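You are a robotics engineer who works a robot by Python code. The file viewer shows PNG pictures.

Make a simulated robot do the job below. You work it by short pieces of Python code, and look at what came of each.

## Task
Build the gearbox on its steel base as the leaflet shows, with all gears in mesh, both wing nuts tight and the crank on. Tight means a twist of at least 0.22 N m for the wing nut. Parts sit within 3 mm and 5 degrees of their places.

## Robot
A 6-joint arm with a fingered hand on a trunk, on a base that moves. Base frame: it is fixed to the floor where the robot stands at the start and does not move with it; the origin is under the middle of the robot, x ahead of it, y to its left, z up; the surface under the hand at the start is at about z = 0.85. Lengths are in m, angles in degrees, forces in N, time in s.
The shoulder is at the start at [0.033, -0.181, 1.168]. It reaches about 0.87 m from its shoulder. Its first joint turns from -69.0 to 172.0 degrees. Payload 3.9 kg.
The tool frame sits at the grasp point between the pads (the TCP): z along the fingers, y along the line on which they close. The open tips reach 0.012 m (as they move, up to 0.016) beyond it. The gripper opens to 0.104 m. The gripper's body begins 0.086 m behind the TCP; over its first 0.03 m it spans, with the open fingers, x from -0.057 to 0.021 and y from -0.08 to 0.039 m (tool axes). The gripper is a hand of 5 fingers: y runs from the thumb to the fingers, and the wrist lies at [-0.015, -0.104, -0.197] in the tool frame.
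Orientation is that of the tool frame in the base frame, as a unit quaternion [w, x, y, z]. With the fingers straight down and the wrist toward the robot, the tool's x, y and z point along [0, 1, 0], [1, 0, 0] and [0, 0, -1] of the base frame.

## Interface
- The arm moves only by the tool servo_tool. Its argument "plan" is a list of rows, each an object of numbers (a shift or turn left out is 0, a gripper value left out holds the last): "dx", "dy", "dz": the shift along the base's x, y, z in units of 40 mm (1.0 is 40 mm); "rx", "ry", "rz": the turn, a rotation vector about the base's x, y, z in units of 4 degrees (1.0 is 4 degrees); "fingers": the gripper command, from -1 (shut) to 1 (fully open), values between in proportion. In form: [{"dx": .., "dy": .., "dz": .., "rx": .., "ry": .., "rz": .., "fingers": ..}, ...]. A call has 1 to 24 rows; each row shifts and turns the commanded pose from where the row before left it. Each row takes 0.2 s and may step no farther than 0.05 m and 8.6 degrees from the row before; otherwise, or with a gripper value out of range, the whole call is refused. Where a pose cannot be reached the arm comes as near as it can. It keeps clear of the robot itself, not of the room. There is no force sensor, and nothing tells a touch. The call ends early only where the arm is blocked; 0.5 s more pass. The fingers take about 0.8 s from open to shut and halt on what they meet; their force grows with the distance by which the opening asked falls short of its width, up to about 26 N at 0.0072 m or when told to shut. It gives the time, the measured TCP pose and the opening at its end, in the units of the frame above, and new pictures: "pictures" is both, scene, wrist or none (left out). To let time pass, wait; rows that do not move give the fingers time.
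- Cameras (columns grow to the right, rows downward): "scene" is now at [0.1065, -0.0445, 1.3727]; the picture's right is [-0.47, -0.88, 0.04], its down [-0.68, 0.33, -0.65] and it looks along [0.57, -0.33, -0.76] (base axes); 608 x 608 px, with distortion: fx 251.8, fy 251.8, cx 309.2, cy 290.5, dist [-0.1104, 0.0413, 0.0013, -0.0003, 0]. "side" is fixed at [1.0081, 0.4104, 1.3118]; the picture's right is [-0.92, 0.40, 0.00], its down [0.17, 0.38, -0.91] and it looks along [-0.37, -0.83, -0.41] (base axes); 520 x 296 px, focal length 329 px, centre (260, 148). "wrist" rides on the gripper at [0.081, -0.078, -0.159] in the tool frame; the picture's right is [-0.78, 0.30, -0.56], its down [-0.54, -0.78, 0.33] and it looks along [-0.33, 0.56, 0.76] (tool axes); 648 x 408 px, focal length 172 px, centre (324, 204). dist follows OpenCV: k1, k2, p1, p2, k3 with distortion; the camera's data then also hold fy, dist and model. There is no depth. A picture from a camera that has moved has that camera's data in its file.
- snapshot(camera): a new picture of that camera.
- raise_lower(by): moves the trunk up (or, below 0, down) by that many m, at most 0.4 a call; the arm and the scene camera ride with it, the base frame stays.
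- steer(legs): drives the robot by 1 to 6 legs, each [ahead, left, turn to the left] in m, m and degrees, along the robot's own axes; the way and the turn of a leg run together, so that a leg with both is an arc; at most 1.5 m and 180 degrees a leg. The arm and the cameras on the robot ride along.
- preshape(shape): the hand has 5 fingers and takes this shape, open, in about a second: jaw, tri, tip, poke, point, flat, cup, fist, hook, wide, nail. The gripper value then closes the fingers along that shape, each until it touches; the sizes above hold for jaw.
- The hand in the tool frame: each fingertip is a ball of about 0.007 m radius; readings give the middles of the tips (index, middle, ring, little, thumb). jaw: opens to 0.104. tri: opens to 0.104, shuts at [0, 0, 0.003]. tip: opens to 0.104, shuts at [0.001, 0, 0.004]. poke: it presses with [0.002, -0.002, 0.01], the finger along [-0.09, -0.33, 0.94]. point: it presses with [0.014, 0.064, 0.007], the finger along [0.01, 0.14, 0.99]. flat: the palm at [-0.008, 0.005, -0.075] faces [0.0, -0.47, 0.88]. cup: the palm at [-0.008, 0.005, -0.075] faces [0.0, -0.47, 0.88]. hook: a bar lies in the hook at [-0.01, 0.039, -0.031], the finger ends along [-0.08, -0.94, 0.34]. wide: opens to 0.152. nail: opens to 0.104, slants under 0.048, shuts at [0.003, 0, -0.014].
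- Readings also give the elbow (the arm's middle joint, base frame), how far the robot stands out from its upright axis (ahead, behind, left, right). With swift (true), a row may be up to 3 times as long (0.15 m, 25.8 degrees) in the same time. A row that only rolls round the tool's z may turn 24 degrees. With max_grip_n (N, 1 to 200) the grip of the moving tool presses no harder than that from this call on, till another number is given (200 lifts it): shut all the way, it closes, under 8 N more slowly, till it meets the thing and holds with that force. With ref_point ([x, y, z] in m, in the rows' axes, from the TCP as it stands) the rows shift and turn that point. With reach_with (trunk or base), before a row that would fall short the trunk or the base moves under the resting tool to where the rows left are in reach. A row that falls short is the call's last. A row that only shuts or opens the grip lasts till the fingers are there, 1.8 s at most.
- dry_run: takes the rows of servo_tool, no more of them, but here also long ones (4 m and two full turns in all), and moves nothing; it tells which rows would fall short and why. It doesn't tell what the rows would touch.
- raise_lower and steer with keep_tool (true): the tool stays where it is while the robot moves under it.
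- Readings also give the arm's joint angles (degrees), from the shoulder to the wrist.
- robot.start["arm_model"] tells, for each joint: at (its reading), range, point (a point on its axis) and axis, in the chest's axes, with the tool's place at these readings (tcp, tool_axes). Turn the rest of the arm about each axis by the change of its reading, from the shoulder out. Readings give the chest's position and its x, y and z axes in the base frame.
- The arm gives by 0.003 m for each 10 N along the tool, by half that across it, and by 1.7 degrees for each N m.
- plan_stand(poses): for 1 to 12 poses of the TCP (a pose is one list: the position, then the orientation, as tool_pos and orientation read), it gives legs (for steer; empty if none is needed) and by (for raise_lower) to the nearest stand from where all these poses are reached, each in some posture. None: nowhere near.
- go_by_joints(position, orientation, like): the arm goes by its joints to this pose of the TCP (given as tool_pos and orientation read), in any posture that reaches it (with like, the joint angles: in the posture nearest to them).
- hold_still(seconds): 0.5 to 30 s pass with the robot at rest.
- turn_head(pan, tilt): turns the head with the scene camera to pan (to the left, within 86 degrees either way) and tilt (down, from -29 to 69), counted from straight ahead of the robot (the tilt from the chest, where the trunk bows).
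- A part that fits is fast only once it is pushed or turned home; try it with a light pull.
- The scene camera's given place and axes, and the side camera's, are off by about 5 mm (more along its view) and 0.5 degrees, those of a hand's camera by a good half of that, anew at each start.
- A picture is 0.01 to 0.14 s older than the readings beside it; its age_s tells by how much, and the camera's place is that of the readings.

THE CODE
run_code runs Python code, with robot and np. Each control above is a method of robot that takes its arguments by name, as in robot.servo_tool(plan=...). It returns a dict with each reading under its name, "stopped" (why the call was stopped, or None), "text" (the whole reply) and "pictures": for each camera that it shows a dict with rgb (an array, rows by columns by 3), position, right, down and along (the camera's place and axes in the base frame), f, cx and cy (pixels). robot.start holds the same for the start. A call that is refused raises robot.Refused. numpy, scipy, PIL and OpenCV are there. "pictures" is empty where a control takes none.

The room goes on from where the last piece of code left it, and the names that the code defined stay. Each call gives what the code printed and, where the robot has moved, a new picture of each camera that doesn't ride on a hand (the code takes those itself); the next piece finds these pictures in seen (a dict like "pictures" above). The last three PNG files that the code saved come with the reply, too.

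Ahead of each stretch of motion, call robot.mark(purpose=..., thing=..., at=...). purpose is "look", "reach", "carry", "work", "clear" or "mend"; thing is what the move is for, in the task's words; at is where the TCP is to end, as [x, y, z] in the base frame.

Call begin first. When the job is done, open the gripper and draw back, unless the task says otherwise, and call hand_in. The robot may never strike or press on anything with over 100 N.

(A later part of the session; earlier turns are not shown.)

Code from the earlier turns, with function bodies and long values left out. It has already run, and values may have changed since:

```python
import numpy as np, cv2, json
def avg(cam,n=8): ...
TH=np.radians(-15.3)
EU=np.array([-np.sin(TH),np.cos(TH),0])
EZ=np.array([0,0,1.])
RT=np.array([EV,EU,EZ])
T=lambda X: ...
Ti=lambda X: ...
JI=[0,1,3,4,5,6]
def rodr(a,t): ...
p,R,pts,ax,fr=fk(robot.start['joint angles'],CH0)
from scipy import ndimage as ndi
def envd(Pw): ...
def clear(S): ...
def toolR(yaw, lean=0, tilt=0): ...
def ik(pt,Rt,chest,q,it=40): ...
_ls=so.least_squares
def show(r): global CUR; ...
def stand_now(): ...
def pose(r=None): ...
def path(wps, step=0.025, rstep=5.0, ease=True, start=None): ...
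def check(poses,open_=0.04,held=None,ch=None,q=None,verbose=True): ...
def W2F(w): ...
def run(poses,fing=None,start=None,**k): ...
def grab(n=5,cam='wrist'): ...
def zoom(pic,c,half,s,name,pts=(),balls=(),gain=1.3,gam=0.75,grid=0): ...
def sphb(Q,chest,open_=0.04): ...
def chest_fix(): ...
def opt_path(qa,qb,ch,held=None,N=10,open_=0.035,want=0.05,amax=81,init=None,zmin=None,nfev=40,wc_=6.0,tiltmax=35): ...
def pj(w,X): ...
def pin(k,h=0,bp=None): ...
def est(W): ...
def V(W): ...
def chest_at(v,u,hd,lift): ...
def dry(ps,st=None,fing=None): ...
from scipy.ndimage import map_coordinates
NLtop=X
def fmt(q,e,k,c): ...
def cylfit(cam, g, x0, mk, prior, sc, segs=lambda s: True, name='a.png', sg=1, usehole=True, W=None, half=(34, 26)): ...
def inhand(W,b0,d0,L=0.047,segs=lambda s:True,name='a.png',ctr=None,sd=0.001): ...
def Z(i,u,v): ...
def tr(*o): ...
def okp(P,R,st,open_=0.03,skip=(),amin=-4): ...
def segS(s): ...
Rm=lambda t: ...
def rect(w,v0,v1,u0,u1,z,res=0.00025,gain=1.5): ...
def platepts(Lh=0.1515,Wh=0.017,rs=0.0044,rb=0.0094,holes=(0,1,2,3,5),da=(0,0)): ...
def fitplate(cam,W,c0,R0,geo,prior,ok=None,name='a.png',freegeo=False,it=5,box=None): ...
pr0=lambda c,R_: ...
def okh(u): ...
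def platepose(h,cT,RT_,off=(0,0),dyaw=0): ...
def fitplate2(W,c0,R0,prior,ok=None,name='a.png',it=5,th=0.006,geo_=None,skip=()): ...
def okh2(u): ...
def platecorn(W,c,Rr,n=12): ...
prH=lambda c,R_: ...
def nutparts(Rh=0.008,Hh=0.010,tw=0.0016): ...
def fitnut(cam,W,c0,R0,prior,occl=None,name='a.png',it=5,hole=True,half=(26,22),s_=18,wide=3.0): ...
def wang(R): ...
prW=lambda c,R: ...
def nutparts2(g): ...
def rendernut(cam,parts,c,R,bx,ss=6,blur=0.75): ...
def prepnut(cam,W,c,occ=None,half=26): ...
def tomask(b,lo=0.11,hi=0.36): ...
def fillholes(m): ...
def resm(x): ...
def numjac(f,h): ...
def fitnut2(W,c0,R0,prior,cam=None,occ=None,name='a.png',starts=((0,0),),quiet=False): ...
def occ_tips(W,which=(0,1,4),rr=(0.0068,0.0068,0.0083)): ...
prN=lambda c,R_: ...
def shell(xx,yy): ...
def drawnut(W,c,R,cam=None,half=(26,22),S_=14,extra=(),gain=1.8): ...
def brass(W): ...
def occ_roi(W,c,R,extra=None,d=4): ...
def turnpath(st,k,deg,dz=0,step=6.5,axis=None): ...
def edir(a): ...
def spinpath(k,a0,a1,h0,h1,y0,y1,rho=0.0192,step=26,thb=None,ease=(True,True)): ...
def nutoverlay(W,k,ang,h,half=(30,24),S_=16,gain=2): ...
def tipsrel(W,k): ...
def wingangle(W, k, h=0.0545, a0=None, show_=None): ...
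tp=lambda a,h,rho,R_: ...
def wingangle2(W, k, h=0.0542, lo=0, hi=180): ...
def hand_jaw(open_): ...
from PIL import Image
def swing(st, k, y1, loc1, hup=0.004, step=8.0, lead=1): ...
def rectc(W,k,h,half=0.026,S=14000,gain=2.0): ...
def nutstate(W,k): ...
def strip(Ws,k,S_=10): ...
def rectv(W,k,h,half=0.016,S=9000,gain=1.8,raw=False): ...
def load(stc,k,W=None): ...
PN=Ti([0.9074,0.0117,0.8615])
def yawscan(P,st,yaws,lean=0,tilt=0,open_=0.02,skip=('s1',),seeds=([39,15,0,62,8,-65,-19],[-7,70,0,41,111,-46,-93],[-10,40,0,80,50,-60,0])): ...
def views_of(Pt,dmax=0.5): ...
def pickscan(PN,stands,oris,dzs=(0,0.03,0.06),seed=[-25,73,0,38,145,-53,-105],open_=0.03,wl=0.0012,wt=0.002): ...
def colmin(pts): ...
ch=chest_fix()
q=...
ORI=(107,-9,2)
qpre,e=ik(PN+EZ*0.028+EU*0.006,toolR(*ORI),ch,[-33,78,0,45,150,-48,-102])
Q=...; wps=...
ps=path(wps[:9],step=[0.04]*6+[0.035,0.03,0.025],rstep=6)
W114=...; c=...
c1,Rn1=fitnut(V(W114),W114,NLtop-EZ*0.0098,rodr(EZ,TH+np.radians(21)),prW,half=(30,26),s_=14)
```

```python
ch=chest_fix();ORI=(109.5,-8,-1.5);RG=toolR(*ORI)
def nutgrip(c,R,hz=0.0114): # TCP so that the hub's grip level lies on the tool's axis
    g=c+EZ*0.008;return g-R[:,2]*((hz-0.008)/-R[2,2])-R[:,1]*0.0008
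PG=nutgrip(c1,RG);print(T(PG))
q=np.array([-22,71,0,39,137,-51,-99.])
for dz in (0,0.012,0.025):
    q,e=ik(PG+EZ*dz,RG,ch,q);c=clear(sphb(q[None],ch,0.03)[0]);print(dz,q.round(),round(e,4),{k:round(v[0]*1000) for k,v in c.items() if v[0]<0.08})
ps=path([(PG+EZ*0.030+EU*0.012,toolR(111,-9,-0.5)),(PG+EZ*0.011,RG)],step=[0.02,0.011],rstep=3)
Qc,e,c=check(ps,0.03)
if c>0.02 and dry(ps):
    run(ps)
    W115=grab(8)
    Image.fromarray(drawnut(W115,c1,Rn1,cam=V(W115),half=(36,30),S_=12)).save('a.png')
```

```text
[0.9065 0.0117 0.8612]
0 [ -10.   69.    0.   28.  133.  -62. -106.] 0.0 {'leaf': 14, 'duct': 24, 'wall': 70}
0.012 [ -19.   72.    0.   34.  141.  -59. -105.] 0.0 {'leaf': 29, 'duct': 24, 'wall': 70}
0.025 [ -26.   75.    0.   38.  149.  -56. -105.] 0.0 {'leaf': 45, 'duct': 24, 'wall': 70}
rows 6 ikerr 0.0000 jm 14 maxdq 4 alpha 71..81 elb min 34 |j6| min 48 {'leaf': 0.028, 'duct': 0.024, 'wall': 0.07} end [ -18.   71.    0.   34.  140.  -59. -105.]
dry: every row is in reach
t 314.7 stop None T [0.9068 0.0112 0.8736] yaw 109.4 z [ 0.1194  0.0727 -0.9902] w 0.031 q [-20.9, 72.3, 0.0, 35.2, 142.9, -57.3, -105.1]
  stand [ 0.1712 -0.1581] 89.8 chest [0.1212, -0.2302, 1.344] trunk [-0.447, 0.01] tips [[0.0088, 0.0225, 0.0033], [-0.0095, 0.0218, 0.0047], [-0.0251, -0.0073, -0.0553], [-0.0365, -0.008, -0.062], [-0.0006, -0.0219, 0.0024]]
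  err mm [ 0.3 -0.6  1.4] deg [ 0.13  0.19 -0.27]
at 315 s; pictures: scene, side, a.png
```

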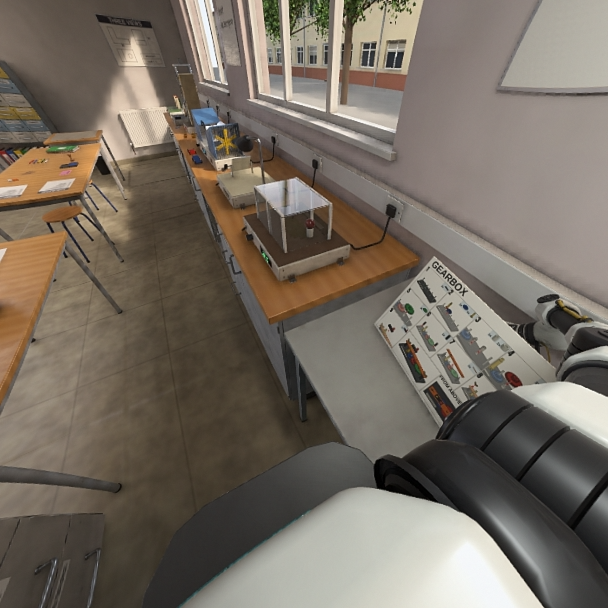

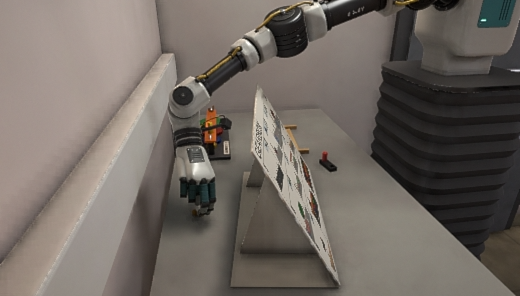

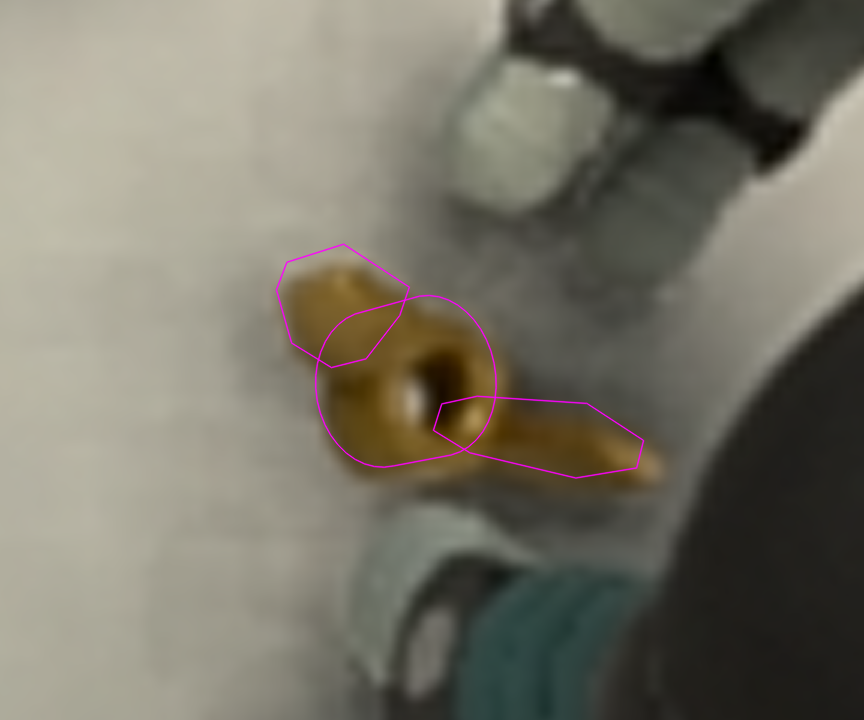

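```python
c2,Rn2=fitnut(V(W115),W115,c1+Ti([0.001,-0.0012,0]),Rn1,prW,half=(30,26),s_=14)
print(T(c2),wang(Rn2))
ch=chest_fix()
for o_ in ((109.5,-8,-1.5),(109,-9,-0.5),(108,-9.5,0),(108,-10,-1)):
    R=toolR(*o_);P=nutgrip(c2,R);q,e=ik(P,R,ch,CUR['joint angles']);c=clear(sphb(q[None],ch,0.03)[0]);tp=P+np.array(CUR['fingertips'])[[0,1,4]]@R.T
    print(o_,T(P),q.round(),{k:round(v[0]*1000) for k,v in c.items() if v[0]<0.08},'tip heights',((tp[:,2]-c2[2])*1000).round(1))
```

```text
nut cost 23 n 71 sd [0.64 0.61 1.09] [0.1 0.1 0.4]
[0.9086 0.0124 0.8487] 22.027674055762734
(109.5, -8, -1.5) [0.9084 0.0114 0.8601] [  -7.   68.    0.   26.  130.  -63. -107.] {'leaf': 13, 'duct': 22, 'wall': 68} tip heights [7.5 8.6 8.5]
(109, -9, -0.5) [0.9083 0.0115 0.8601] [ -17.   70.    0.   34.  137.  -57. -105.] {'leaf': 18, 'duct': 28, 'wall': 74} tip heights [7.  8.4 8.9]
(108, -9.5, 0) [0.9083 0.0115 0.8601] [ -22.   71.    0.   37.  141.  -53. -104.] {'leaf': 22, 'duct': 32, 'wall': 78} tip heights [6.7 8.3 9.1]
(108, -10, -1) [0.9083 0.0114 0.8601] [ -21.   71.    0.   37.  143.  -53. -106.] {'leaf': 21, 'duct': 33, 'wall': 79} tip heights [7.  8.8 8.8]
at 315 s; pictures: a.png
```

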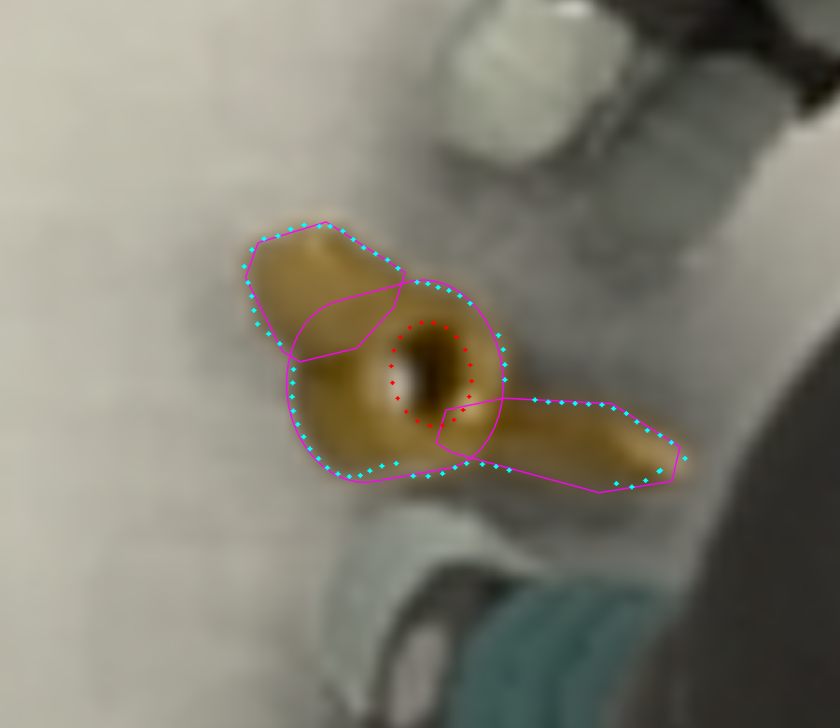

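```python
w=V(W115);d=c2-w['position'];c2b=c2+d*(0.8496-c2[2])/d[2];print(T(c2b))
RG=toolR(109,-9.3,-0.8);PG=nutgrip(c2b,RG,0.0115)
ps=path([(PG,RG)],step=0.005,rstep=2)
Qc,e,c=check(ps,0.03)
run(ps)
W116=grab(8)
Image.fromarray(drawnut(W116,c2b,Rn2,cam=V(W116),half=(36,30),S_=12)).save('a.png')
p,R=est(W116);print('nut in tool',(R.T@(c2b-p)*1000).round(1))
```

```text
[0.9082 0.0118 0.8496]
rows 4 ikerr 0.0000 jm 23 maxdq 2 alpha 71..72 elb min 34 |j6| min 56 {'leaf': 0.02, 'duct': 0.025, 'wall': 0.071} end [ -19.   71.    0.   35.  139.  -56. -105.]
t 315.8 stop None T [0.9071 0.0112 0.8635] yaw 108.9 z [ 0.1414  0.0622 -0.988 ] w 0.0311 q [-17.6, 70.5, 0.0, 34.0, 138.4, -56.5, -104.9]
  stand [ 0.1712 -0.1581] 89.8 chest [0.1201, -0.2302, 1.3435] trunk [-0.447, 0.01] tips [[0.0088, 0.0225, 0.0033], [-0.0095, 0.0218, 0.0047], [-0.0251, -0.0073, -0.0553], [-0.0365, -0.008, -0.062], [-0.0006, -0.0219, 0.0024]]
  err mm [-0.8  0.3  2.4] deg [-0.18  0.41 -0.2 ]
nut in tool [ 1.8  0.3 13.8]
at 316 s; pictures: scene, side, a.png
```

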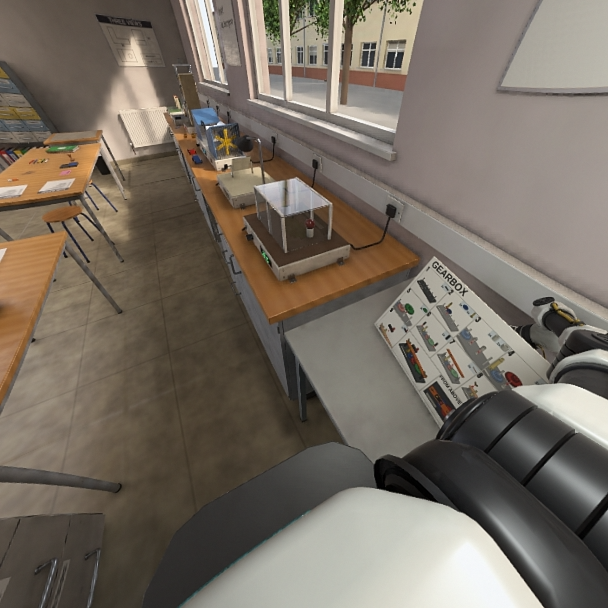

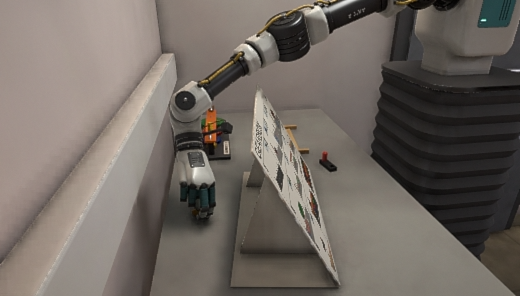

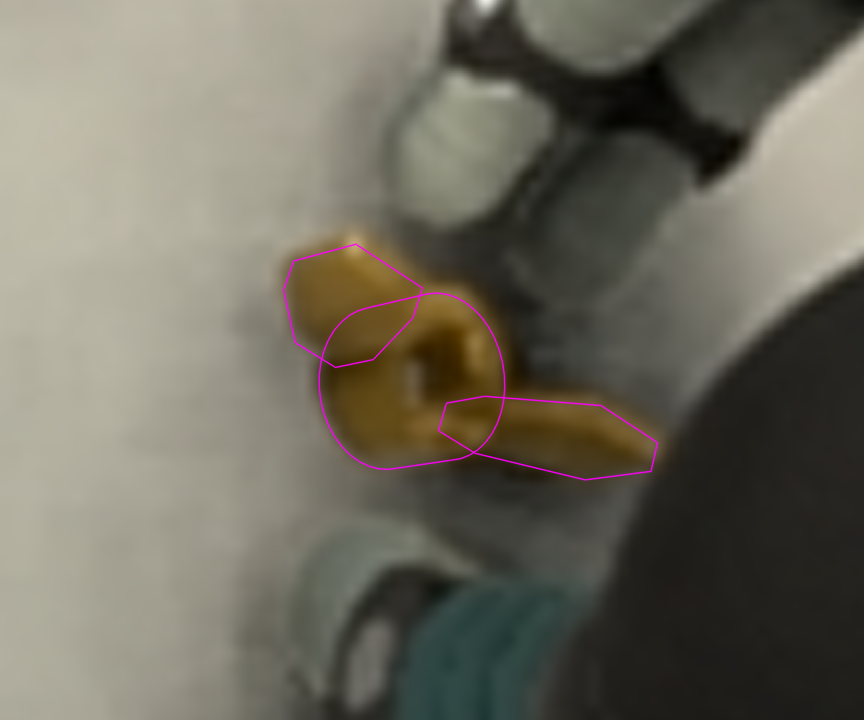

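```python
def lineoff(W,v0,us,z,rg=0.008):
    w=V(W);F=W['f32'].astype(float).mean(2);o=[]
    for u in us:
        vs=v0+np.arange(-rg,rg,0.0001);P=np.c_[vs,0*vs+u,0*vs+z]@RT;uv=pj(w,P)
        if uv.min()<3 or uv[:,0].max()>644 or uv[:,1].max()>404:continue
        pr=ndi.gaussian_filter1d(map_coordinates(F,uv[:,::-1].T,order=3),3);g=np.gradient(pr);o.append((u,vs[g.argmax()],g.max(),vs[g.argmin()],g.min()))
    return np.array(o)
tl=[]
for n in ('W5','W6','W7','W114','W115','W116'):
    W=globals()[n];im=rect(V(W),0.79,1.08,-0.10,0.16,0.85,res=0.0008,gain=2);cv2.putText(im,n,(3,16),0,0.55,(255,255,0),2);tl.append(im);print(n,T(V(W)['position']))
Image.fromarray(np.vstack([np.hstack(tl[:3]),np.hstack(tl[3:])])).save('a.png')
```

```text
W5 [ 0.8397 -0.0066  1.1016]
W6 [ 0.8398 -0.0066  1.0659]
W7 [ 0.8399 -0.0077  1.0666]
W114 [ 0.8307 -0.0485  1.0514]
W115 [ 0.8368 -0.1018  1.0206]
W116 [ 0.8337 -0.1002  1.0093]
at 316 s; pictures: a.png
```

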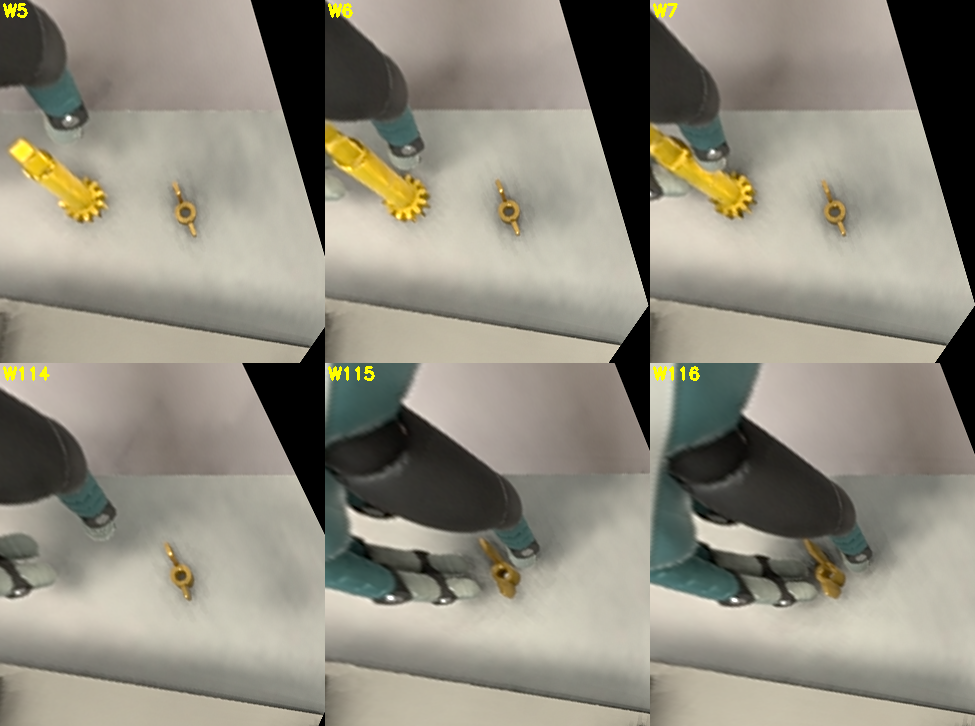

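```python
def edgeline(W,vf,us,z,sgn,ch_=None,rg=0.004):
    w=V(W);F=W['f32'].astype(float);F=F.mean(2) if ch_ is None else F@np.array(ch_);o=[]
    for u in us:
        vs=vf(u)+np.arange(-rg,rg,0.0001);P=np.c_[vs,0*vs+u,0*vs+z]@RT;uv=pj(w,P)
        if uv.min()<3 or uv[:,0].max()>644 or uv[:,1].max()>404:continue
        pr=ndi.gaussian_filter1d(map_coordinates(F,uv[:,::-1].T,order=3),3);g=np.gradient(pr)*sgn;o.append((u,vs[g.argmax()]))
    o=np.array(o);s=_ls(lambda x:(o[:,1]-x[0]-x[1]*(o[:,0]+0.02))/0.0002,[o[:,1].mean(),0],loss='soft_l1');return s.x,np.median(np.abs(s.fun))*0.2
for n in ('W5','W6','W7','W114','W115','W116'):
    W=globals()[n]
    a,ea=edgeline(W,lambda u:0.9915,np.arange(-0.045,-0.005,0.001),0.85,-1,[0,1,0])
    b,eb=edgeline(W,lambda u:0.8245+0.15*(u+0.0),np.arange(-0.08,0.06,0.002),0.853,-1,rg=0.006)
    H=V(W)['position'][2]-0.85
    print(n,a.round(5),round(ea,2),b.round(5),round(eb,2),'sep %.2f'%((a[0]-b[0])*1000),'H %.1f'%(H*1000))
```

```text
W5 [ 0.992  -0.0024] 0.32 [0.8244 0.1336] 1.78 sep 167.63 H 251.6
W6 [ 0.9926 -0.0099] 0.1 [0.8239 0.1334] 1.96 sep 168.65 H 215.9
W7 [ 0.9922 -0.0131] 0.09 [0.8243 0.1419] 1.62 sep 167.95 H 216.6
W114 [ 0.9906 -0.0039] 0.09 [0.8234 0.1231] 2.27 sep 167.20 H 201.4
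W115 [ 0.9893 -0.0173] 1.28 [0.8232 0.176 ] 3.01 sep 166.06 H 170.6
W116 [0.9914 0.0126] 1.04 [0.8232 0.1287] 2.17 sep 168.23 H 159.3
at 316 s; pictures: none, as the robot has not moved
```

```python
import matplotlib
matplotlib.use('Agg');import matplotlib.pyplot as plt
fig,ax=plt.subplots(2,1,figsize=(12,9))
PR={}
for n in ('W5','W6','W7','W114','W115','W116'):
    W=globals()[n];w=V(W);F=W['f32'].astype(float);s=np.arange(-0.012,0.012,0.0001)
    for j,(vf,us,z) in enumerate([(lambda u:0.9915,np.arange(-0.05,-0.02,0.001),0.85),(lambda u:0.8262+0.133*u,np.arange(-0.06,0.03,0.001),0.853)]):
        pr=np.mean([map_coordinates(F[...,1],pj(w,np.c_[vf(u)+s,0*s+u,0*s+z]@RT)[:,::-1].T,order=3) for u in us],0);PR[n,j]=pr
        ax[j].plot(s*1000,pr/pr[:30].mean(),label=n)
ax[0].legend();ax[0].grid();ax[1].grid();fig.savefig('a.png',dpi=90);plt.close(fig)
```

```text
Traceback (most recent call last):
  File "code228", line 1, in <module>
    import matplotlib
ModuleNotFoundError: No module named 'matplotlib'
at 316 s; pictures: none, as the robot has not moved
```

```python
PR={};img=np.full((900,1200,3),255,np.uint8);cols=[(255,0,0),(0,160,0),(0,0,255),(255,140,0),(0,0,0),(200,0,200)]
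s=np.arange(-0.012,0.012,0.0001)
for i,n in enumerate(('W5','W6','W7','W114','W115','W116')):
    W=globals()[n];w=V(W);F=W['f32'].astype(float)
    for j,(vf,us,z) in enumerate([(lambda u:0.9915,np.arange(-0.05,-0.02,0.001),0.85),(lambda u:0.8262+0.133*u,np.arange(-0.06,0.03,0.001),0.853)]):
        pr=np.mean([map_coordinates(F[...,1],pj(w,np.c_[vf(u)+s,0*s+u,0*s+z]@RT)[:,::-1].T,order=3) for u in us],0);PR[n,j]=pr
        y=pr/pr[:30].mean();cv2.polylines(img,[np.c_[np.arange(len(s))*5,450*j+60+(1-y)*(900 if j==0 else 550)].astype(np.int32)],False,cols[i],1,cv2.LINE_AA)
    cv2.putText(img,n,(10,200+25*i),0,0.6,cols[i],2)
for x in range(0,1200,100):cv2.line(img,(x,0),(x,900),(220,220,220),1)
Image.fromarray(img).save('a.png')
```

```text
at 316 s; pictures: a.png
```

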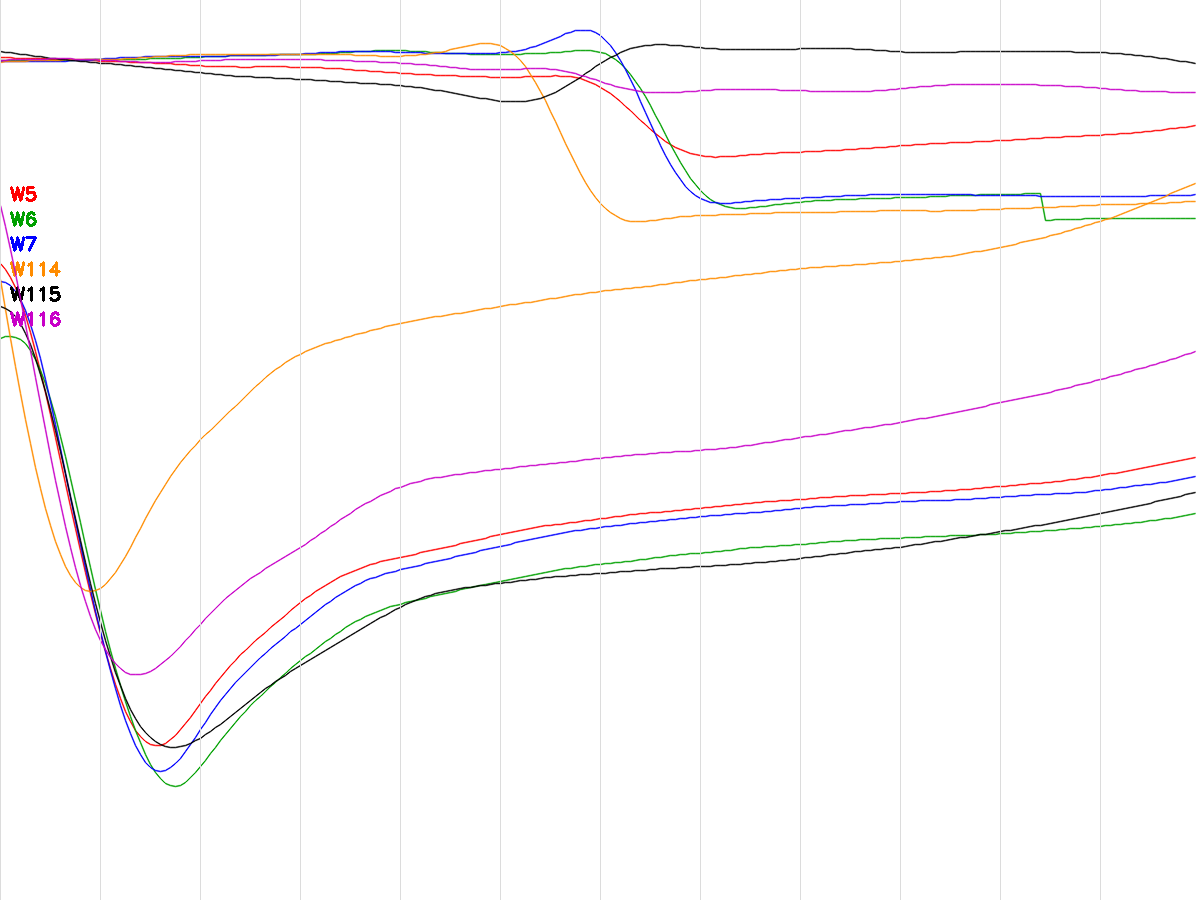

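```python
for n in ('W5','W6','W7','W114','W115','W116'):
    W=globals()[n]
    a,ea=edgeline(W,lambda u:0.9915,np.arange(-0.045,-0.015,0.001),0.85,1,[1,-1.05,0])
    b,eb=edgeline(W,lambda u:0.8156+0.133*u,np.arange(-0.07,0.03,0.002),0.853,-1,rg=0.003)
    H=V(W)['position'][2]-0.85;a0=a[0]-0.01*a[1];b0=b[0]-0.01*b[1]
    print(n,a.round(5),round(ea,2),b.round(5),round(eb,2),'sep %.2f'%((a0-b0)*1000),'H %.1f'%(H*1000))
```

```text
W5 [ 0.9918 -0.0173] 0.33 [0.813  0.1595] 0.07 sep 180.53 H 251.6
W6 [ 0.9924 -0.0042] 0.37 [0.8134 0.1605] 0.04 sep 180.64 H 215.9
W7 [ 0.9921 -0.0062] 0.17 [0.8131 0.1602] 0.05 sep 180.67 H 216.6
W114 [0.9905 0.0023] 0.2 [0.8115 0.1593] 0.09 sep 180.58 H 201.4
W115 [0.9919 0.0215] 0.34 [0.8131 0.1609] 0.05 sep 180.15 H 170.6
W116 [ 0.9905 -0.0352] 0.29 [0.8124 0.1624] 0.04 sep 180.10 H 159.3
at 316 s; pictures: none, as the robot has not moved
```

```python
prW2=lambda c,R:np.r_[R[:2,2]/0.002,(c[2]-0.8495)/0.0002]
c3,Rn3=fitnut(V(W116),W116,c2b+Ti([-0.0005,0.0005,0]),Rn2,prW2,name=None,occl=lambda q:shell(np.array([q[0]]),np.array([q[1]]))[0])
p,R=est(W116);print(T(c3),'nut in tool',(R.T@(c3-p)*1000).round(1))
PG=nutgrip(c3,R,0.0115);d=PG-p;print(T(d)*1000)
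ps=[(p+d*0.6,R),(p+d,R),(p+d,R)]
run(ps,start=(p,R),fing=W2F(0.026),max_grip_n=9)
W117=grab(5)
show(robot.servo_tool(plan=[dict(fingers=-1.0)],max_grip_n=9))
W118=grab(8)
Image.fromarray(np.hstack([zoom(W,(312,232),(32,28),10,None,gain=2,gam=0.9) for W in (W117,W118)])).save('a.png')
```

```text
nut cost 17 n 77 sd [0.18 0.14 0.2 ] [0.1 0.1 0.3]
[0.9075 0.0118 0.8495] nut in tool [ 2.4  0.5 13.7]
[-0.6905 -0.4617 -2.4612]
t 316.9 stop None T [0.9075 0.0118 0.8633] yaw 108.9 z [ 0.146   0.0678 -0.987 ] w 0.0248 q [-16.9, 70.3, 0.0, 33.4, 138.1, -56.7, -105.3]
  stand [ 0.1712 -0.1581] 89.8 chest [0.1198, -0.2303, 1.3435] trunk [-0.447, 0.01] tips [[0.009, 0.0188, 0.0038], [-0.0089, 0.0207, 0.0048], [-0.0248, -0.0078, -0.0564], [-0.0358, -0.0077, -0.0627], [-0.0006, -0.0212, 0.0027]]
  err mm [0.2 1.  2.3] deg [ 0.34 -0.2   0.  ]
t 318.3 stop None T [0.9085 0.0147 0.8643] yaw 109.0 z [ 0.1454  0.0697 -0.9869] w 0.0033 q [-16.8, 70.3, 0.0, 33.4, 138.2, -56.7, -105.2]
  stand [ 0.1711 -0.1582] 89.8 chest [0.1191, -0.2278, 1.3436] trunk [-0.447, 0.01] tips [[0.0082, 0.0126, 0.0045], [-0.0082, 0.0058, 0.0043], [-0.025, -0.0069, -0.0562], [-0.0358, -0.0077, -0.0627], [0.0004, -0.012, 0.0034]]
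at 318 s; pictures: scene, side, a.png
```

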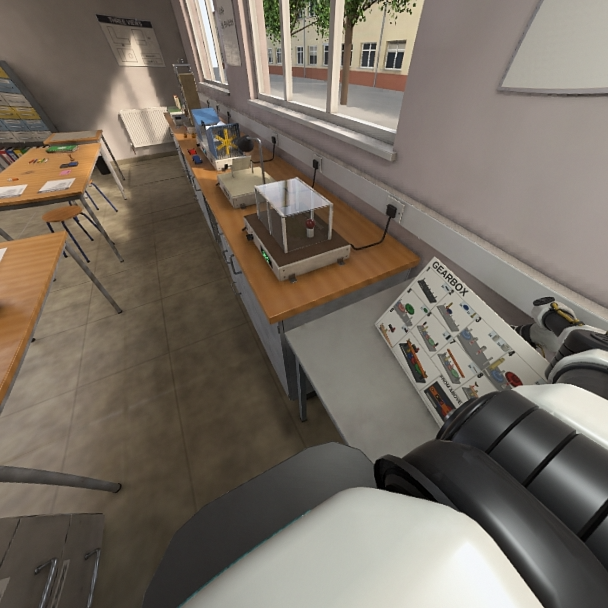

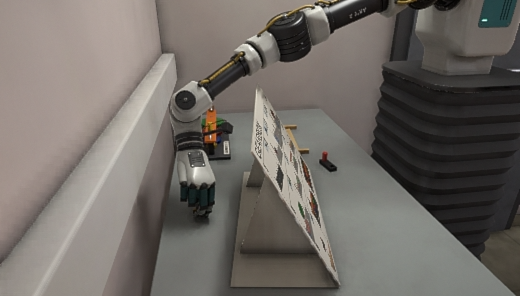

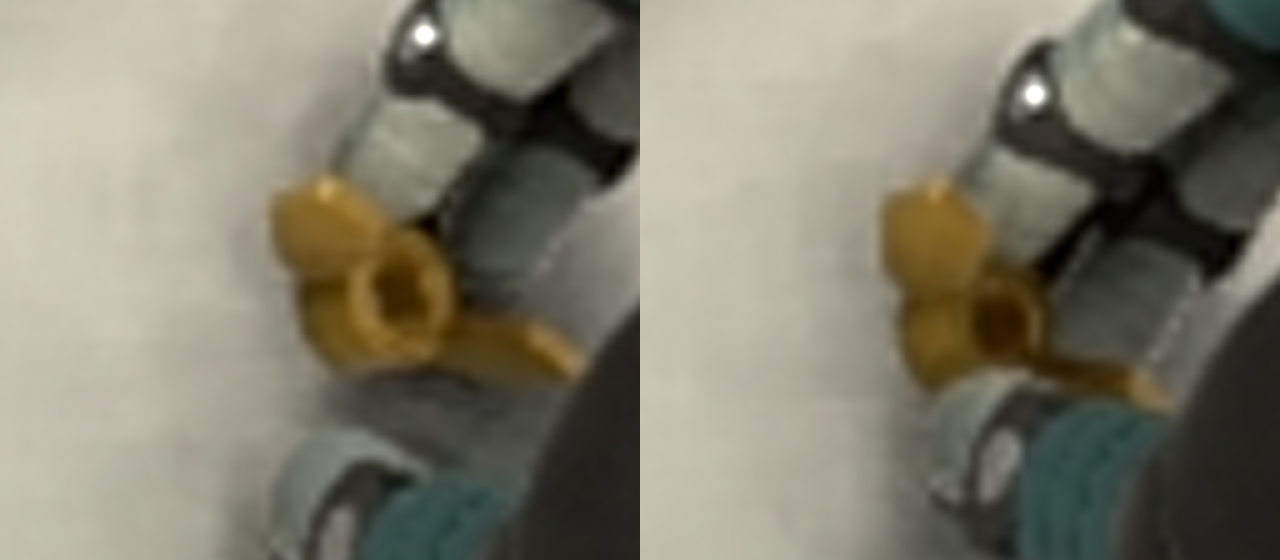

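```python
p,R=est(W118)
cT=R.T@(c3-p);RTn=R.T@Rn3
prF=lambda c,R_:np.r_[((c+R_[:,2]*0.009)[2]-0.005)/0.002]
cH,RH=fitnut2(W118,cT+np.array([0,0.002,0]),RTn@rodr([0,0,1],np.radians(-12)),prF,occ=occ_tips(W118),starts=((0,0),(8,0),(-8,0)))
print('world',T(p+R@cH),RT@R@RH[:,2],wang(R@RH))
for n in ('W116','W117','W118'):
    W=globals()[n]
    a,ea=edgeline(W,lambda u:0.9915,np.arange(-0.045,-0.015,0.001),0.85,1,[1,-1.05,0])
    b,eb=edgeline(W,lambda u:0.8156+0.133*u,np.arange(-0.07,0.03,0.002),0.853,-1,rg=0.003)
    print(n,a.round(5),b.round(5),'sep %.2f'%((a[0]-0.01*a[1]-b[0]+0.01*b[1])*1000))
S_=avg('side',8)
Image.fromarray(np.hstack([zoom(S_,(200,205),(30,30),10,None,gain=2,gam=0.9),zoom(S_,(255,80),(40,40),7.5,None,gain=1.2,gam=0.9)[:600] if False else zoom(S_,(255,80),(30,30),10,None,gain=1.2,gam=0.9)])).save('b.png')
for n in ('W76','W77','W78','W79','W80'):print(n,np.round(np.array(globals()[n]['tips'])[[0,1,4]]*1000,1).tolist())
```

```text
nut [ 7.1  2.2 14.7] up [-16.    0.3] wing -178.9 cost [np.float64(85.1), np.float64(85.6), np.float64(85.2)] sd [0.7 0.7 1.5] [1.4 1.2 0.6]
world [0.9035 0.0155 0.8489] [0.1202 0.0262 0.9924] 18.095020935246765
W116 [ 0.9905 -0.0352] [0.8124 0.1624] sep 180.10
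W117 [0.9907 0.0101] [0.812  0.1609] sep 180.18
W118 [0.9923 0.0449] [0.8135 0.1603] sep 180.04
W76 [[7.6, 21.8, 4.0], [-8.2, 21.7, 4.3], [1.2, -22.9, 2.5]]
W77 [[9.5, 13.8, 2.9], [-8.4, 12.2, 2.1], [0.8, -10.0, 0.4]]
W78 [[8.1, 13.3, 3.3], [-8.4, 12.2, 2.1], [0.8, -10.0, 0.4]]
W79 [[8.1, 13.3, 3.3], [-9.0, 12.1, 3.1], [1.4, -11.1, 2.5]]
W80 [[8.1, 13.3, 3.3], [-9.0, 12.1, 3.1], [1.4, -11.1, 2.5]]
at 318 s; pictures: a.png, b.png
```

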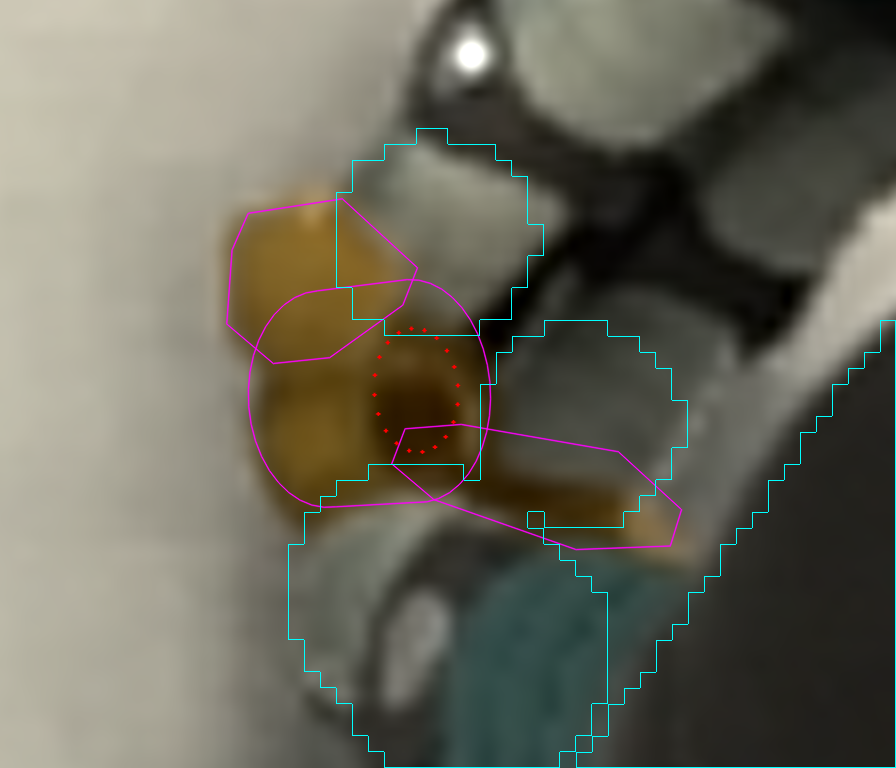

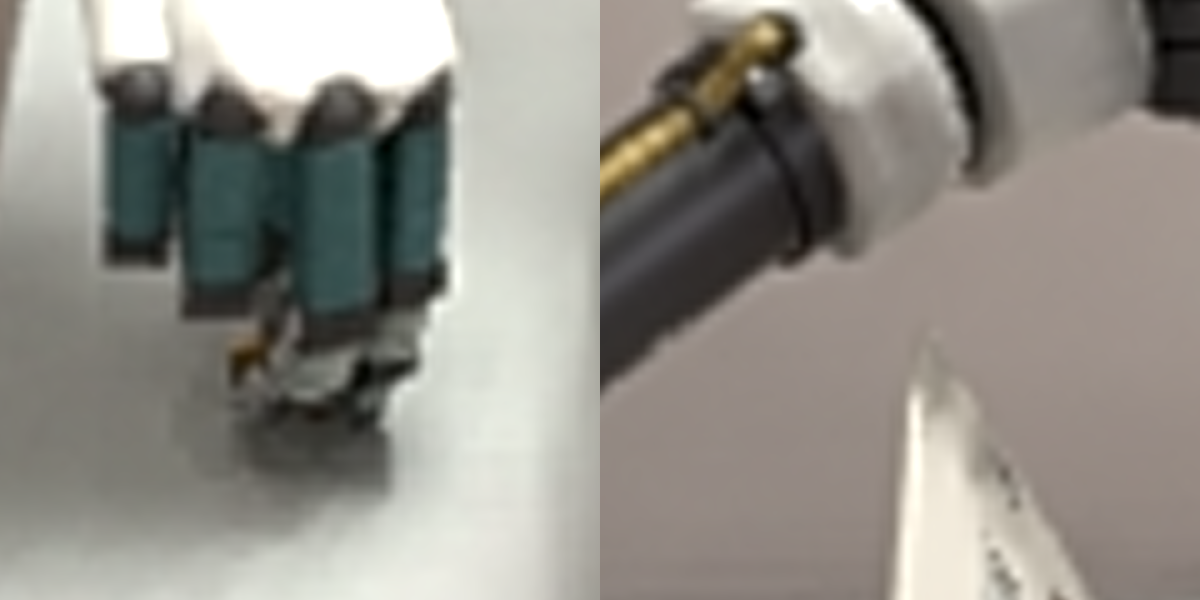

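```python
robot.mark(purpose='carry',thing='left wing nut',at=list(map(float,pin(1,0.072))))
p,R=pose()
ps=[(p+EZ*z,R) for z in (0.003,0.007,0.013,0.020,0.025)]
check(ps,0.015)
run(ps,start=(p,R),max_grip_n=9)
W119=grab(8)
cH,RH=fitnut2(W119,cH,RH,prF,occ=occ_tips(W119),starts=((0,0),(8,0),(-8,0)))
Image.fromarray(np.hstack([zoom(W,(312,232),(32,28),10,None,gain=2,gam=0.9) for W in (W118,W119)])).save('b.png')
```

```text
rows 5 ikerr 0.0000 jm 12 maxdq 4 alpha 71..76 elb min 34 |j6| min 53 {'leaf': 0.023, 'duct': 0.028, 'wall': 0.074} end [ -30.   76.    0.   40.  152.  -53. -106.]
t 319.9 stop None T [0.9075 0.0111 0.8854] yaw 108.9 z [ 0.1484  0.0602 -0.9871] w 0.0026 q [-31.8, 76.8, 0.0, 41.2, 153.7, -51.7, -106.3]
  stand [ 0.1711 -0.1582] 89.8 chest [0.1217, -0.2306, 1.3432] trunk [-0.447, 0.01] tips [[0.0076, 0.0088, 0.0038], [-0.0096, 0.0032, 0.0022], [-0.025, -0.0059, -0.0647], [-0.0375, -0.0055, -0.0705], [0.0006, -0.007, 0.0019]]
  err mm [-1.  -3.6 -3.9] deg [-0.55 -0.17 -0.05]
nut [ 5.4  0.5 17.8] up [-22. -21.] wing 177.8 cost [np.float64(66.3), np.float64(62.6), np.float64(43.3)] sd [0.5 0.6 1.3] [1.6 1.1 1.3]
at 320 s; pictures: scene, side, a.png, b.png
```

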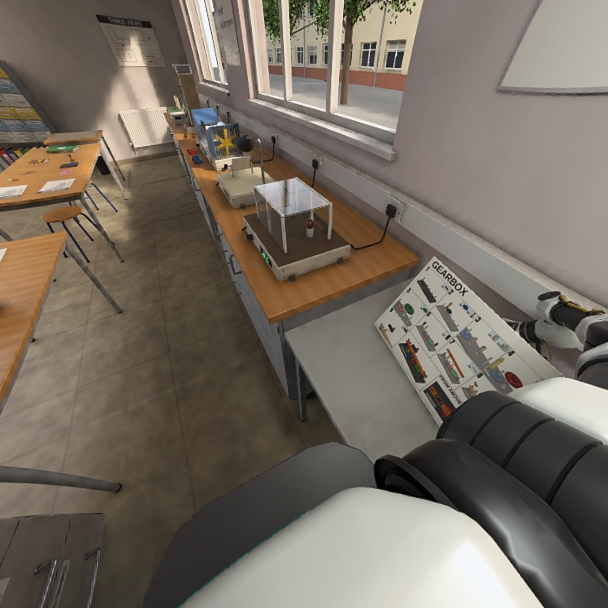

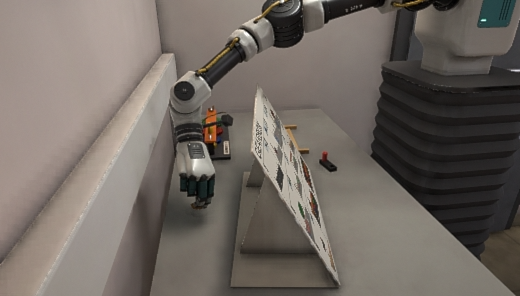

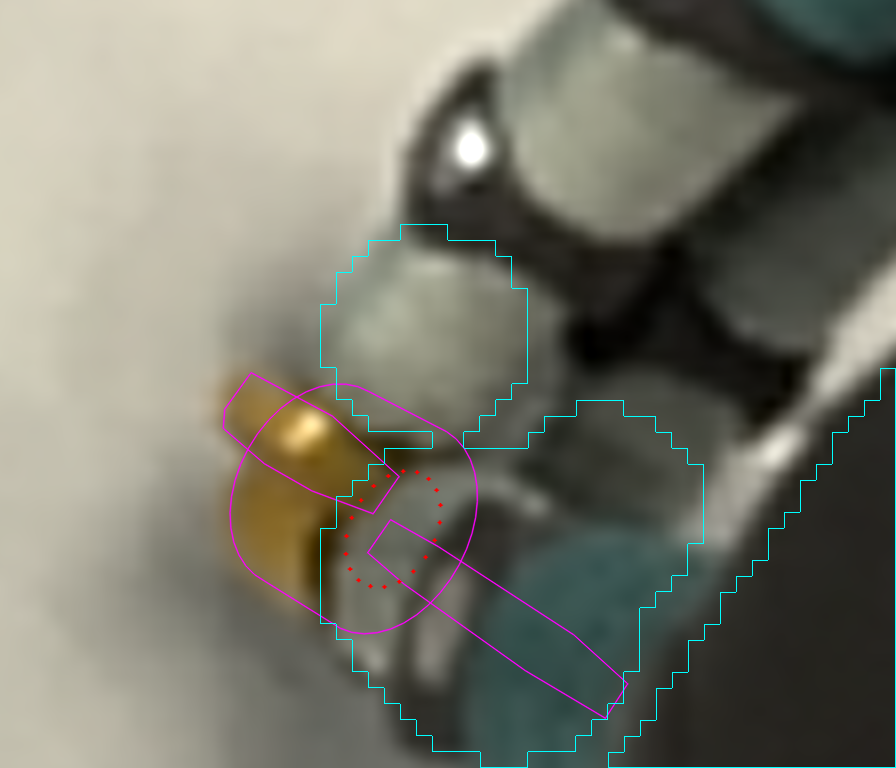

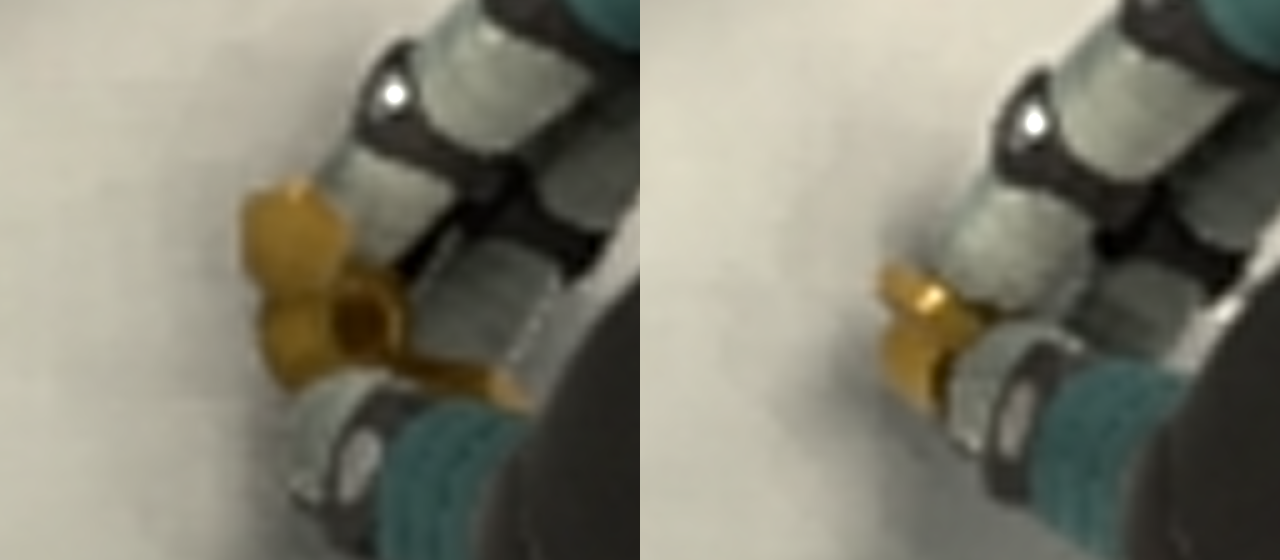

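```python
sn=stand_now();ch0=chest_fix();chm=chest_at(*sn,0.175)
def chest_lift(l):
    c=chest_at(*sn,l);return (c[0]+ch0[0]-chm[0],c[1]@chm[1].T@ch0[1])
PG=Ti([0.9065,0.012,0.8612])
for l in (0.175,0.155,0.14,0.125,0.11):
    ch=chest_lift(l);print('lift',l)
    for o_ in [(108,-6,-3),(108,-4,-2.5),(104,-4,-2.5),(108,-2,-2)]:
        s=[];q=np.array([-20,72,0,36,141,-56,-105.])
        for dz in (0,0.012,0.025):
            q,e=ik(PG+EZ*dz,toolR(*o_),ch,q);c=clear(sphb(q[None],ch,0.03)[0]);s.append('%s%s L%.0f D%.0f'%(q[JI].round().astype(int).tolist(),' E%.3f'%e if e>0.0005 else '',c['leaf'][0]*1000,c['duct'][0]*1000))
        print('  ',o_,' | '.join(s))
S=sphb(np.array([CUR['joint angles']]),ch0,0.02)[0][0];e=envd(S[:,:3]);
for k in ('leaf','duct'):
    d=e[k]-S[:,3];i=d.argmin();print(k,i,T(S[i,:3]),S[i,3],d[i])
```

```text
lift 0.175
   (108, -6, -3) [4, 66, 16, 122, -69, -107] E0.009 L7 D23 | [12, 66, 9, 116, -72, -110] L19 D16 | [22, 67, 2, 108, -75, -113] E0.001 L33 D13
   (108, -4, -2.5) [17, 64, 5, 110, -74, -109] E0.023 L7 D25 | [-4, 68, 24, 128, -68, -102] E0.008 L19 D18 | [-10, 71, 28, 134, -66, -101] L34 D13
   (104, -4, -2.5) [2, 66, 18, 123, -67, -103] E0.001 L10 D21 | [17, 66, 6, 112, -72, -107] L21 D17 | [25, 67, 2, 105, -74, -109] E0.017 L36 D14
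   (108, -2, -2) [14, 65, 9, 111, -73, -107] E0.035 L9 D23 | [13, 65, 10, 112, -76, -104] E0.028 L12 D21 | [-2, 69, 22, 125, -71, -100] E0.007 L28 D11
lift 0.155
   (108, -6, -3) [-16, 72, 31, 140, -62, -104] L15 D19 | [-24, 75, 35, 148, -60, -104] L29 D19 | [-31, 78, 38, 157, -58, -105] L45 D19
   (108, -4, -2.5) [-5, 70, 24, 129, -68, -103] L10 D13 | [-16, 73, 31, 140, -64, -101] L24 D13 | [-24, 76, 35, 148, -62, -101] L40 D13
   (104, -4, -2.5) [-19, 72, 33, 142, -59, -99] L17 D21 | [-26, 76, 37, 150, -57, -99] L31 D21 | [-33, 79, 39, 158, -56, -101] L47 D21
   (108, -2, -2) [6, 67, 16, 119, -73, -102] E0.014 L3 D14 | [10, 69, 13, 115, -75, -104] L16 D7 | [23, 69, 4, 105, -78, -107] L28 D6
lift 0.14
   (108, -6, -3) [-26, 76, 36, 151, -59, -104] L20 D19 | [-33, 79, 38, 159, -58, -106] L34 D19 | [-40, 82, 39, 164, -57, -108] E0.021 L49 D16
   (108, -4, -2.5) [-19, 74, 32, 142, -63, -101] L16 D13 | [-26, 77, 35, 150, -61, -102] L29 D13 | [-34, 80, 37, 159, -60, -103] L44 D13
   (104, -4, -2.5) [-28, 76, 37, 152, -57, -100] L22 D21 | [-35, 80, 39, 160, -56, -101] L36 D21 | [-43, 83, 40, 164, -56, -104] E0.030 L52 D16
   (108, -2, -2) [-8, 72, 26, 131, -69, -99] L10 D7 | [-18, 75, 32, 141, -66, -99] L24 D7 | [-26, 78, 35, 150, -64, -99] L39 D7
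lift 0.125
   (108, -6, -3) [-35, 80, 38, 161, -58, -106] L25 D19 | [-42, 83, 39, 164, -58, -109] E0.032 L39 D14 | [-49, 87, 38, 164, -60, -110] E0.074 L54 D4
   (108, -4, -2.5) [-28, 78, 36, 153, -61, -102] L21 D13 | [-35, 81, 38, 161, -60, -104] L34 D13 | [-44, 85, 38, 164, -60, -106] E0.037 L49 D7
   (104, -4, -2.5) [-37, 81, 39, 163, -56, -102] L27 D21 | [-44, 84, 40, 164, -56, -104] E0.041 L41 D13 | [-50, 87, 38, 164, -58, -106] E0.080 L55 D3
   (108, -2, -2) [-20, 76, 33, 144, -65, -99] L15 D7 | [-27, 79, 35, 152, -64, -100] L29 D7 | [-36, 83, 37, 161, -63, -102] L43 D7
lift 0.11
   (108, -6, -3) [-44, 84, 39, 164, -58, -110] E0.048 L30 D10 | [-49, 87, 37, 164, -61, -111] E0.082 L43 D1 | [-53, 89, 35, 164, -64, -110] E0.103 L53 D-7
   (108, -4, -2.5) [-38, 82, 38, 164, -60, -105] E0.004 L25 D13 | [-45, 86, 37, 164, -61, -107] E0.050 L39 D4 | [-50, 89, 35, 164, -64, -108] E0.083 L51 D-5
   (104, -4, -2.5) [-46, 85, 39, 164, -57, -105] E0.057 L32 D10 | [-51, 88, 37, 164, -59, -106] E0.088 L44 D1 | [-54, 90, 35, 164, -63, -106] E0.107 L54 D-8
   (108, -2, -2) [-30, 80, 36, 155, -63, -101] L20 D7 | [-38, 83, 37, 164, -63, -102] L33 D7 | [-46, 87, 36, 164, -64, -105] E0.052 L47 D-2
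leaf 12 [ 0.8138 -0.1003  1.1828] 0.038 0.047954494774341584
duct 19 [ 0.9257 -0.0951  1.0814] 0.046 0.03029843206306064
at 320 s; pictures: none, as the robot has not moved
```

```python
robot.mark(purpose='mend',thing='left wing nut',at=list(map(float,Ti([0.9075,0.011,0.868]))))
show(robot.raise_lower(by=-0.017));LIFT=0.158
W120=grab(5)
Image.fromarray(np.hstack([zoom(W,(312,232),(32,28),10,None,gain=2,gam=0.9) for W in (W119,W120)])).save('a.png')
```

```text
t 320.9 stop None T [0.9077 0.0107 0.8688] yaw 109.0 z [ 0.1464  0.0598 -0.9874] w 0.0021 q [-31.2, 76.7, 0.0, 40.7, 153.1, -52.2, -106.1]
  stand [ 0.1711 -0.1582] 89.8 chest [0.1207, -0.2305, 1.3272] trunk [-0.43, 0.027] tips [[0.0086, 0.0086, 0.0037], [-0.0092, 0.0016, 0.002], [-0.0247, -0.0049, -0.0625], [-0.0351, -0.006, -0.0686], [0.0006, -0.007, 0.0019]]
at 321 s; pictures: scene, side, a.png
```

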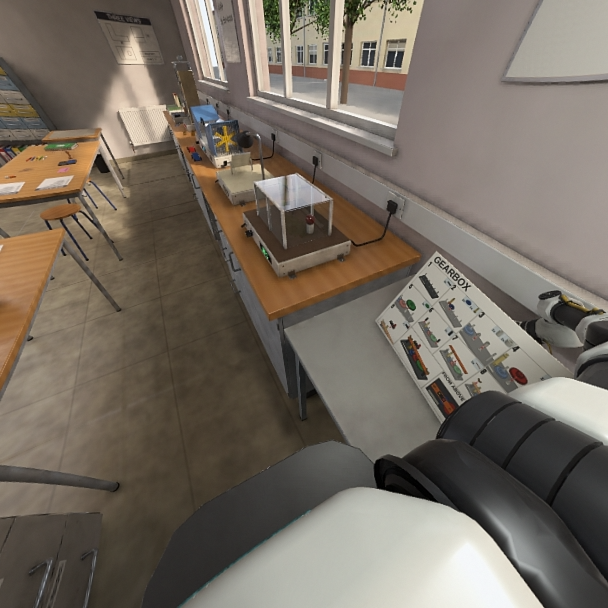

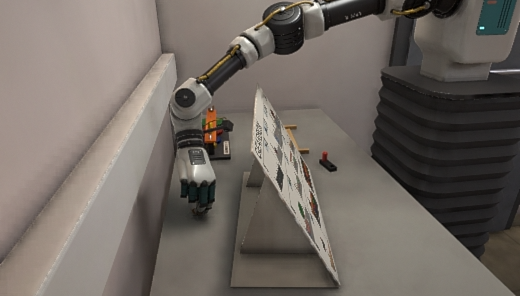

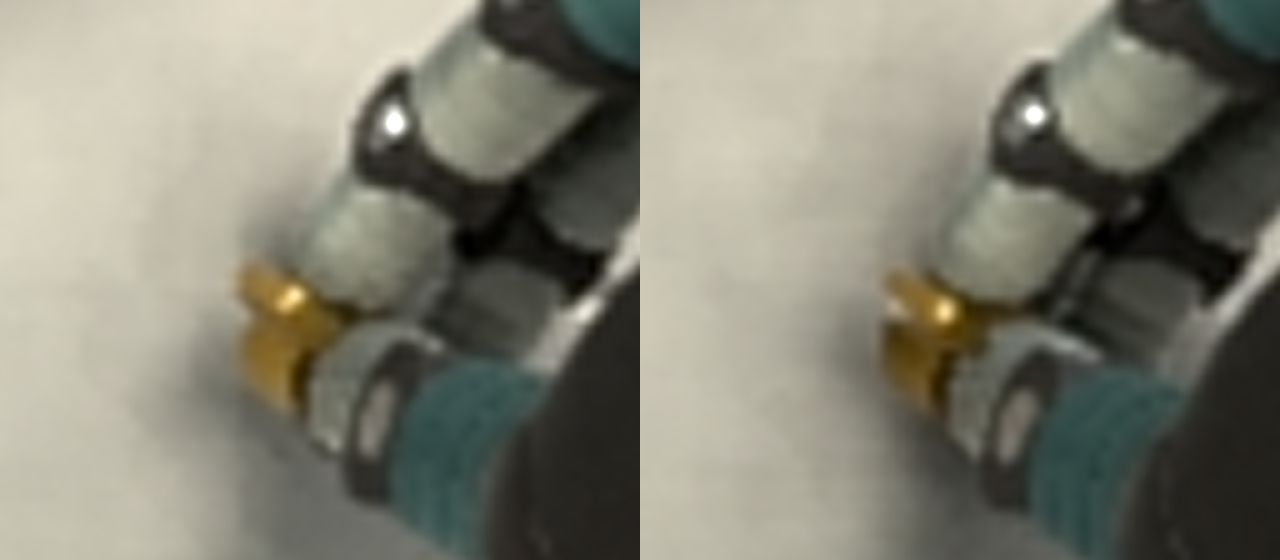

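```python
show(robot.servo_tool(plan=[dict(fingers=W2F(x)) for x in (0.008,0.016,0.024,0.031)]))
W121=grab(8)
Image.fromarray(drawnut(W121,c3,Rn3,cam=V(W121),half=(36,30),S_=12)).save('b.png')
```

```text
t 322.9 stop None T [0.907  0.0104 0.8666] yaw 108.9 z [ 0.1484  0.0602 -0.9871] w 0.0294 q [-31.4, 76.6, 0.0, 40.9, 153.4, -52.0, -106.4]
  stand [ 0.1712 -0.1581] 89.8 chest [0.1227, -0.2294, 1.3277] trunk [-0.43, 0.027] tips [[0.0088, 0.0212, 0.0038], [-0.0093, 0.023, 0.0033], [-0.0257, -0.0072, -0.0543], [-0.0359, -0.0078, -0.061], [-0.0011, -0.0229, 0.0028]]
at 323 s; pictures: scene, side, b.png
```

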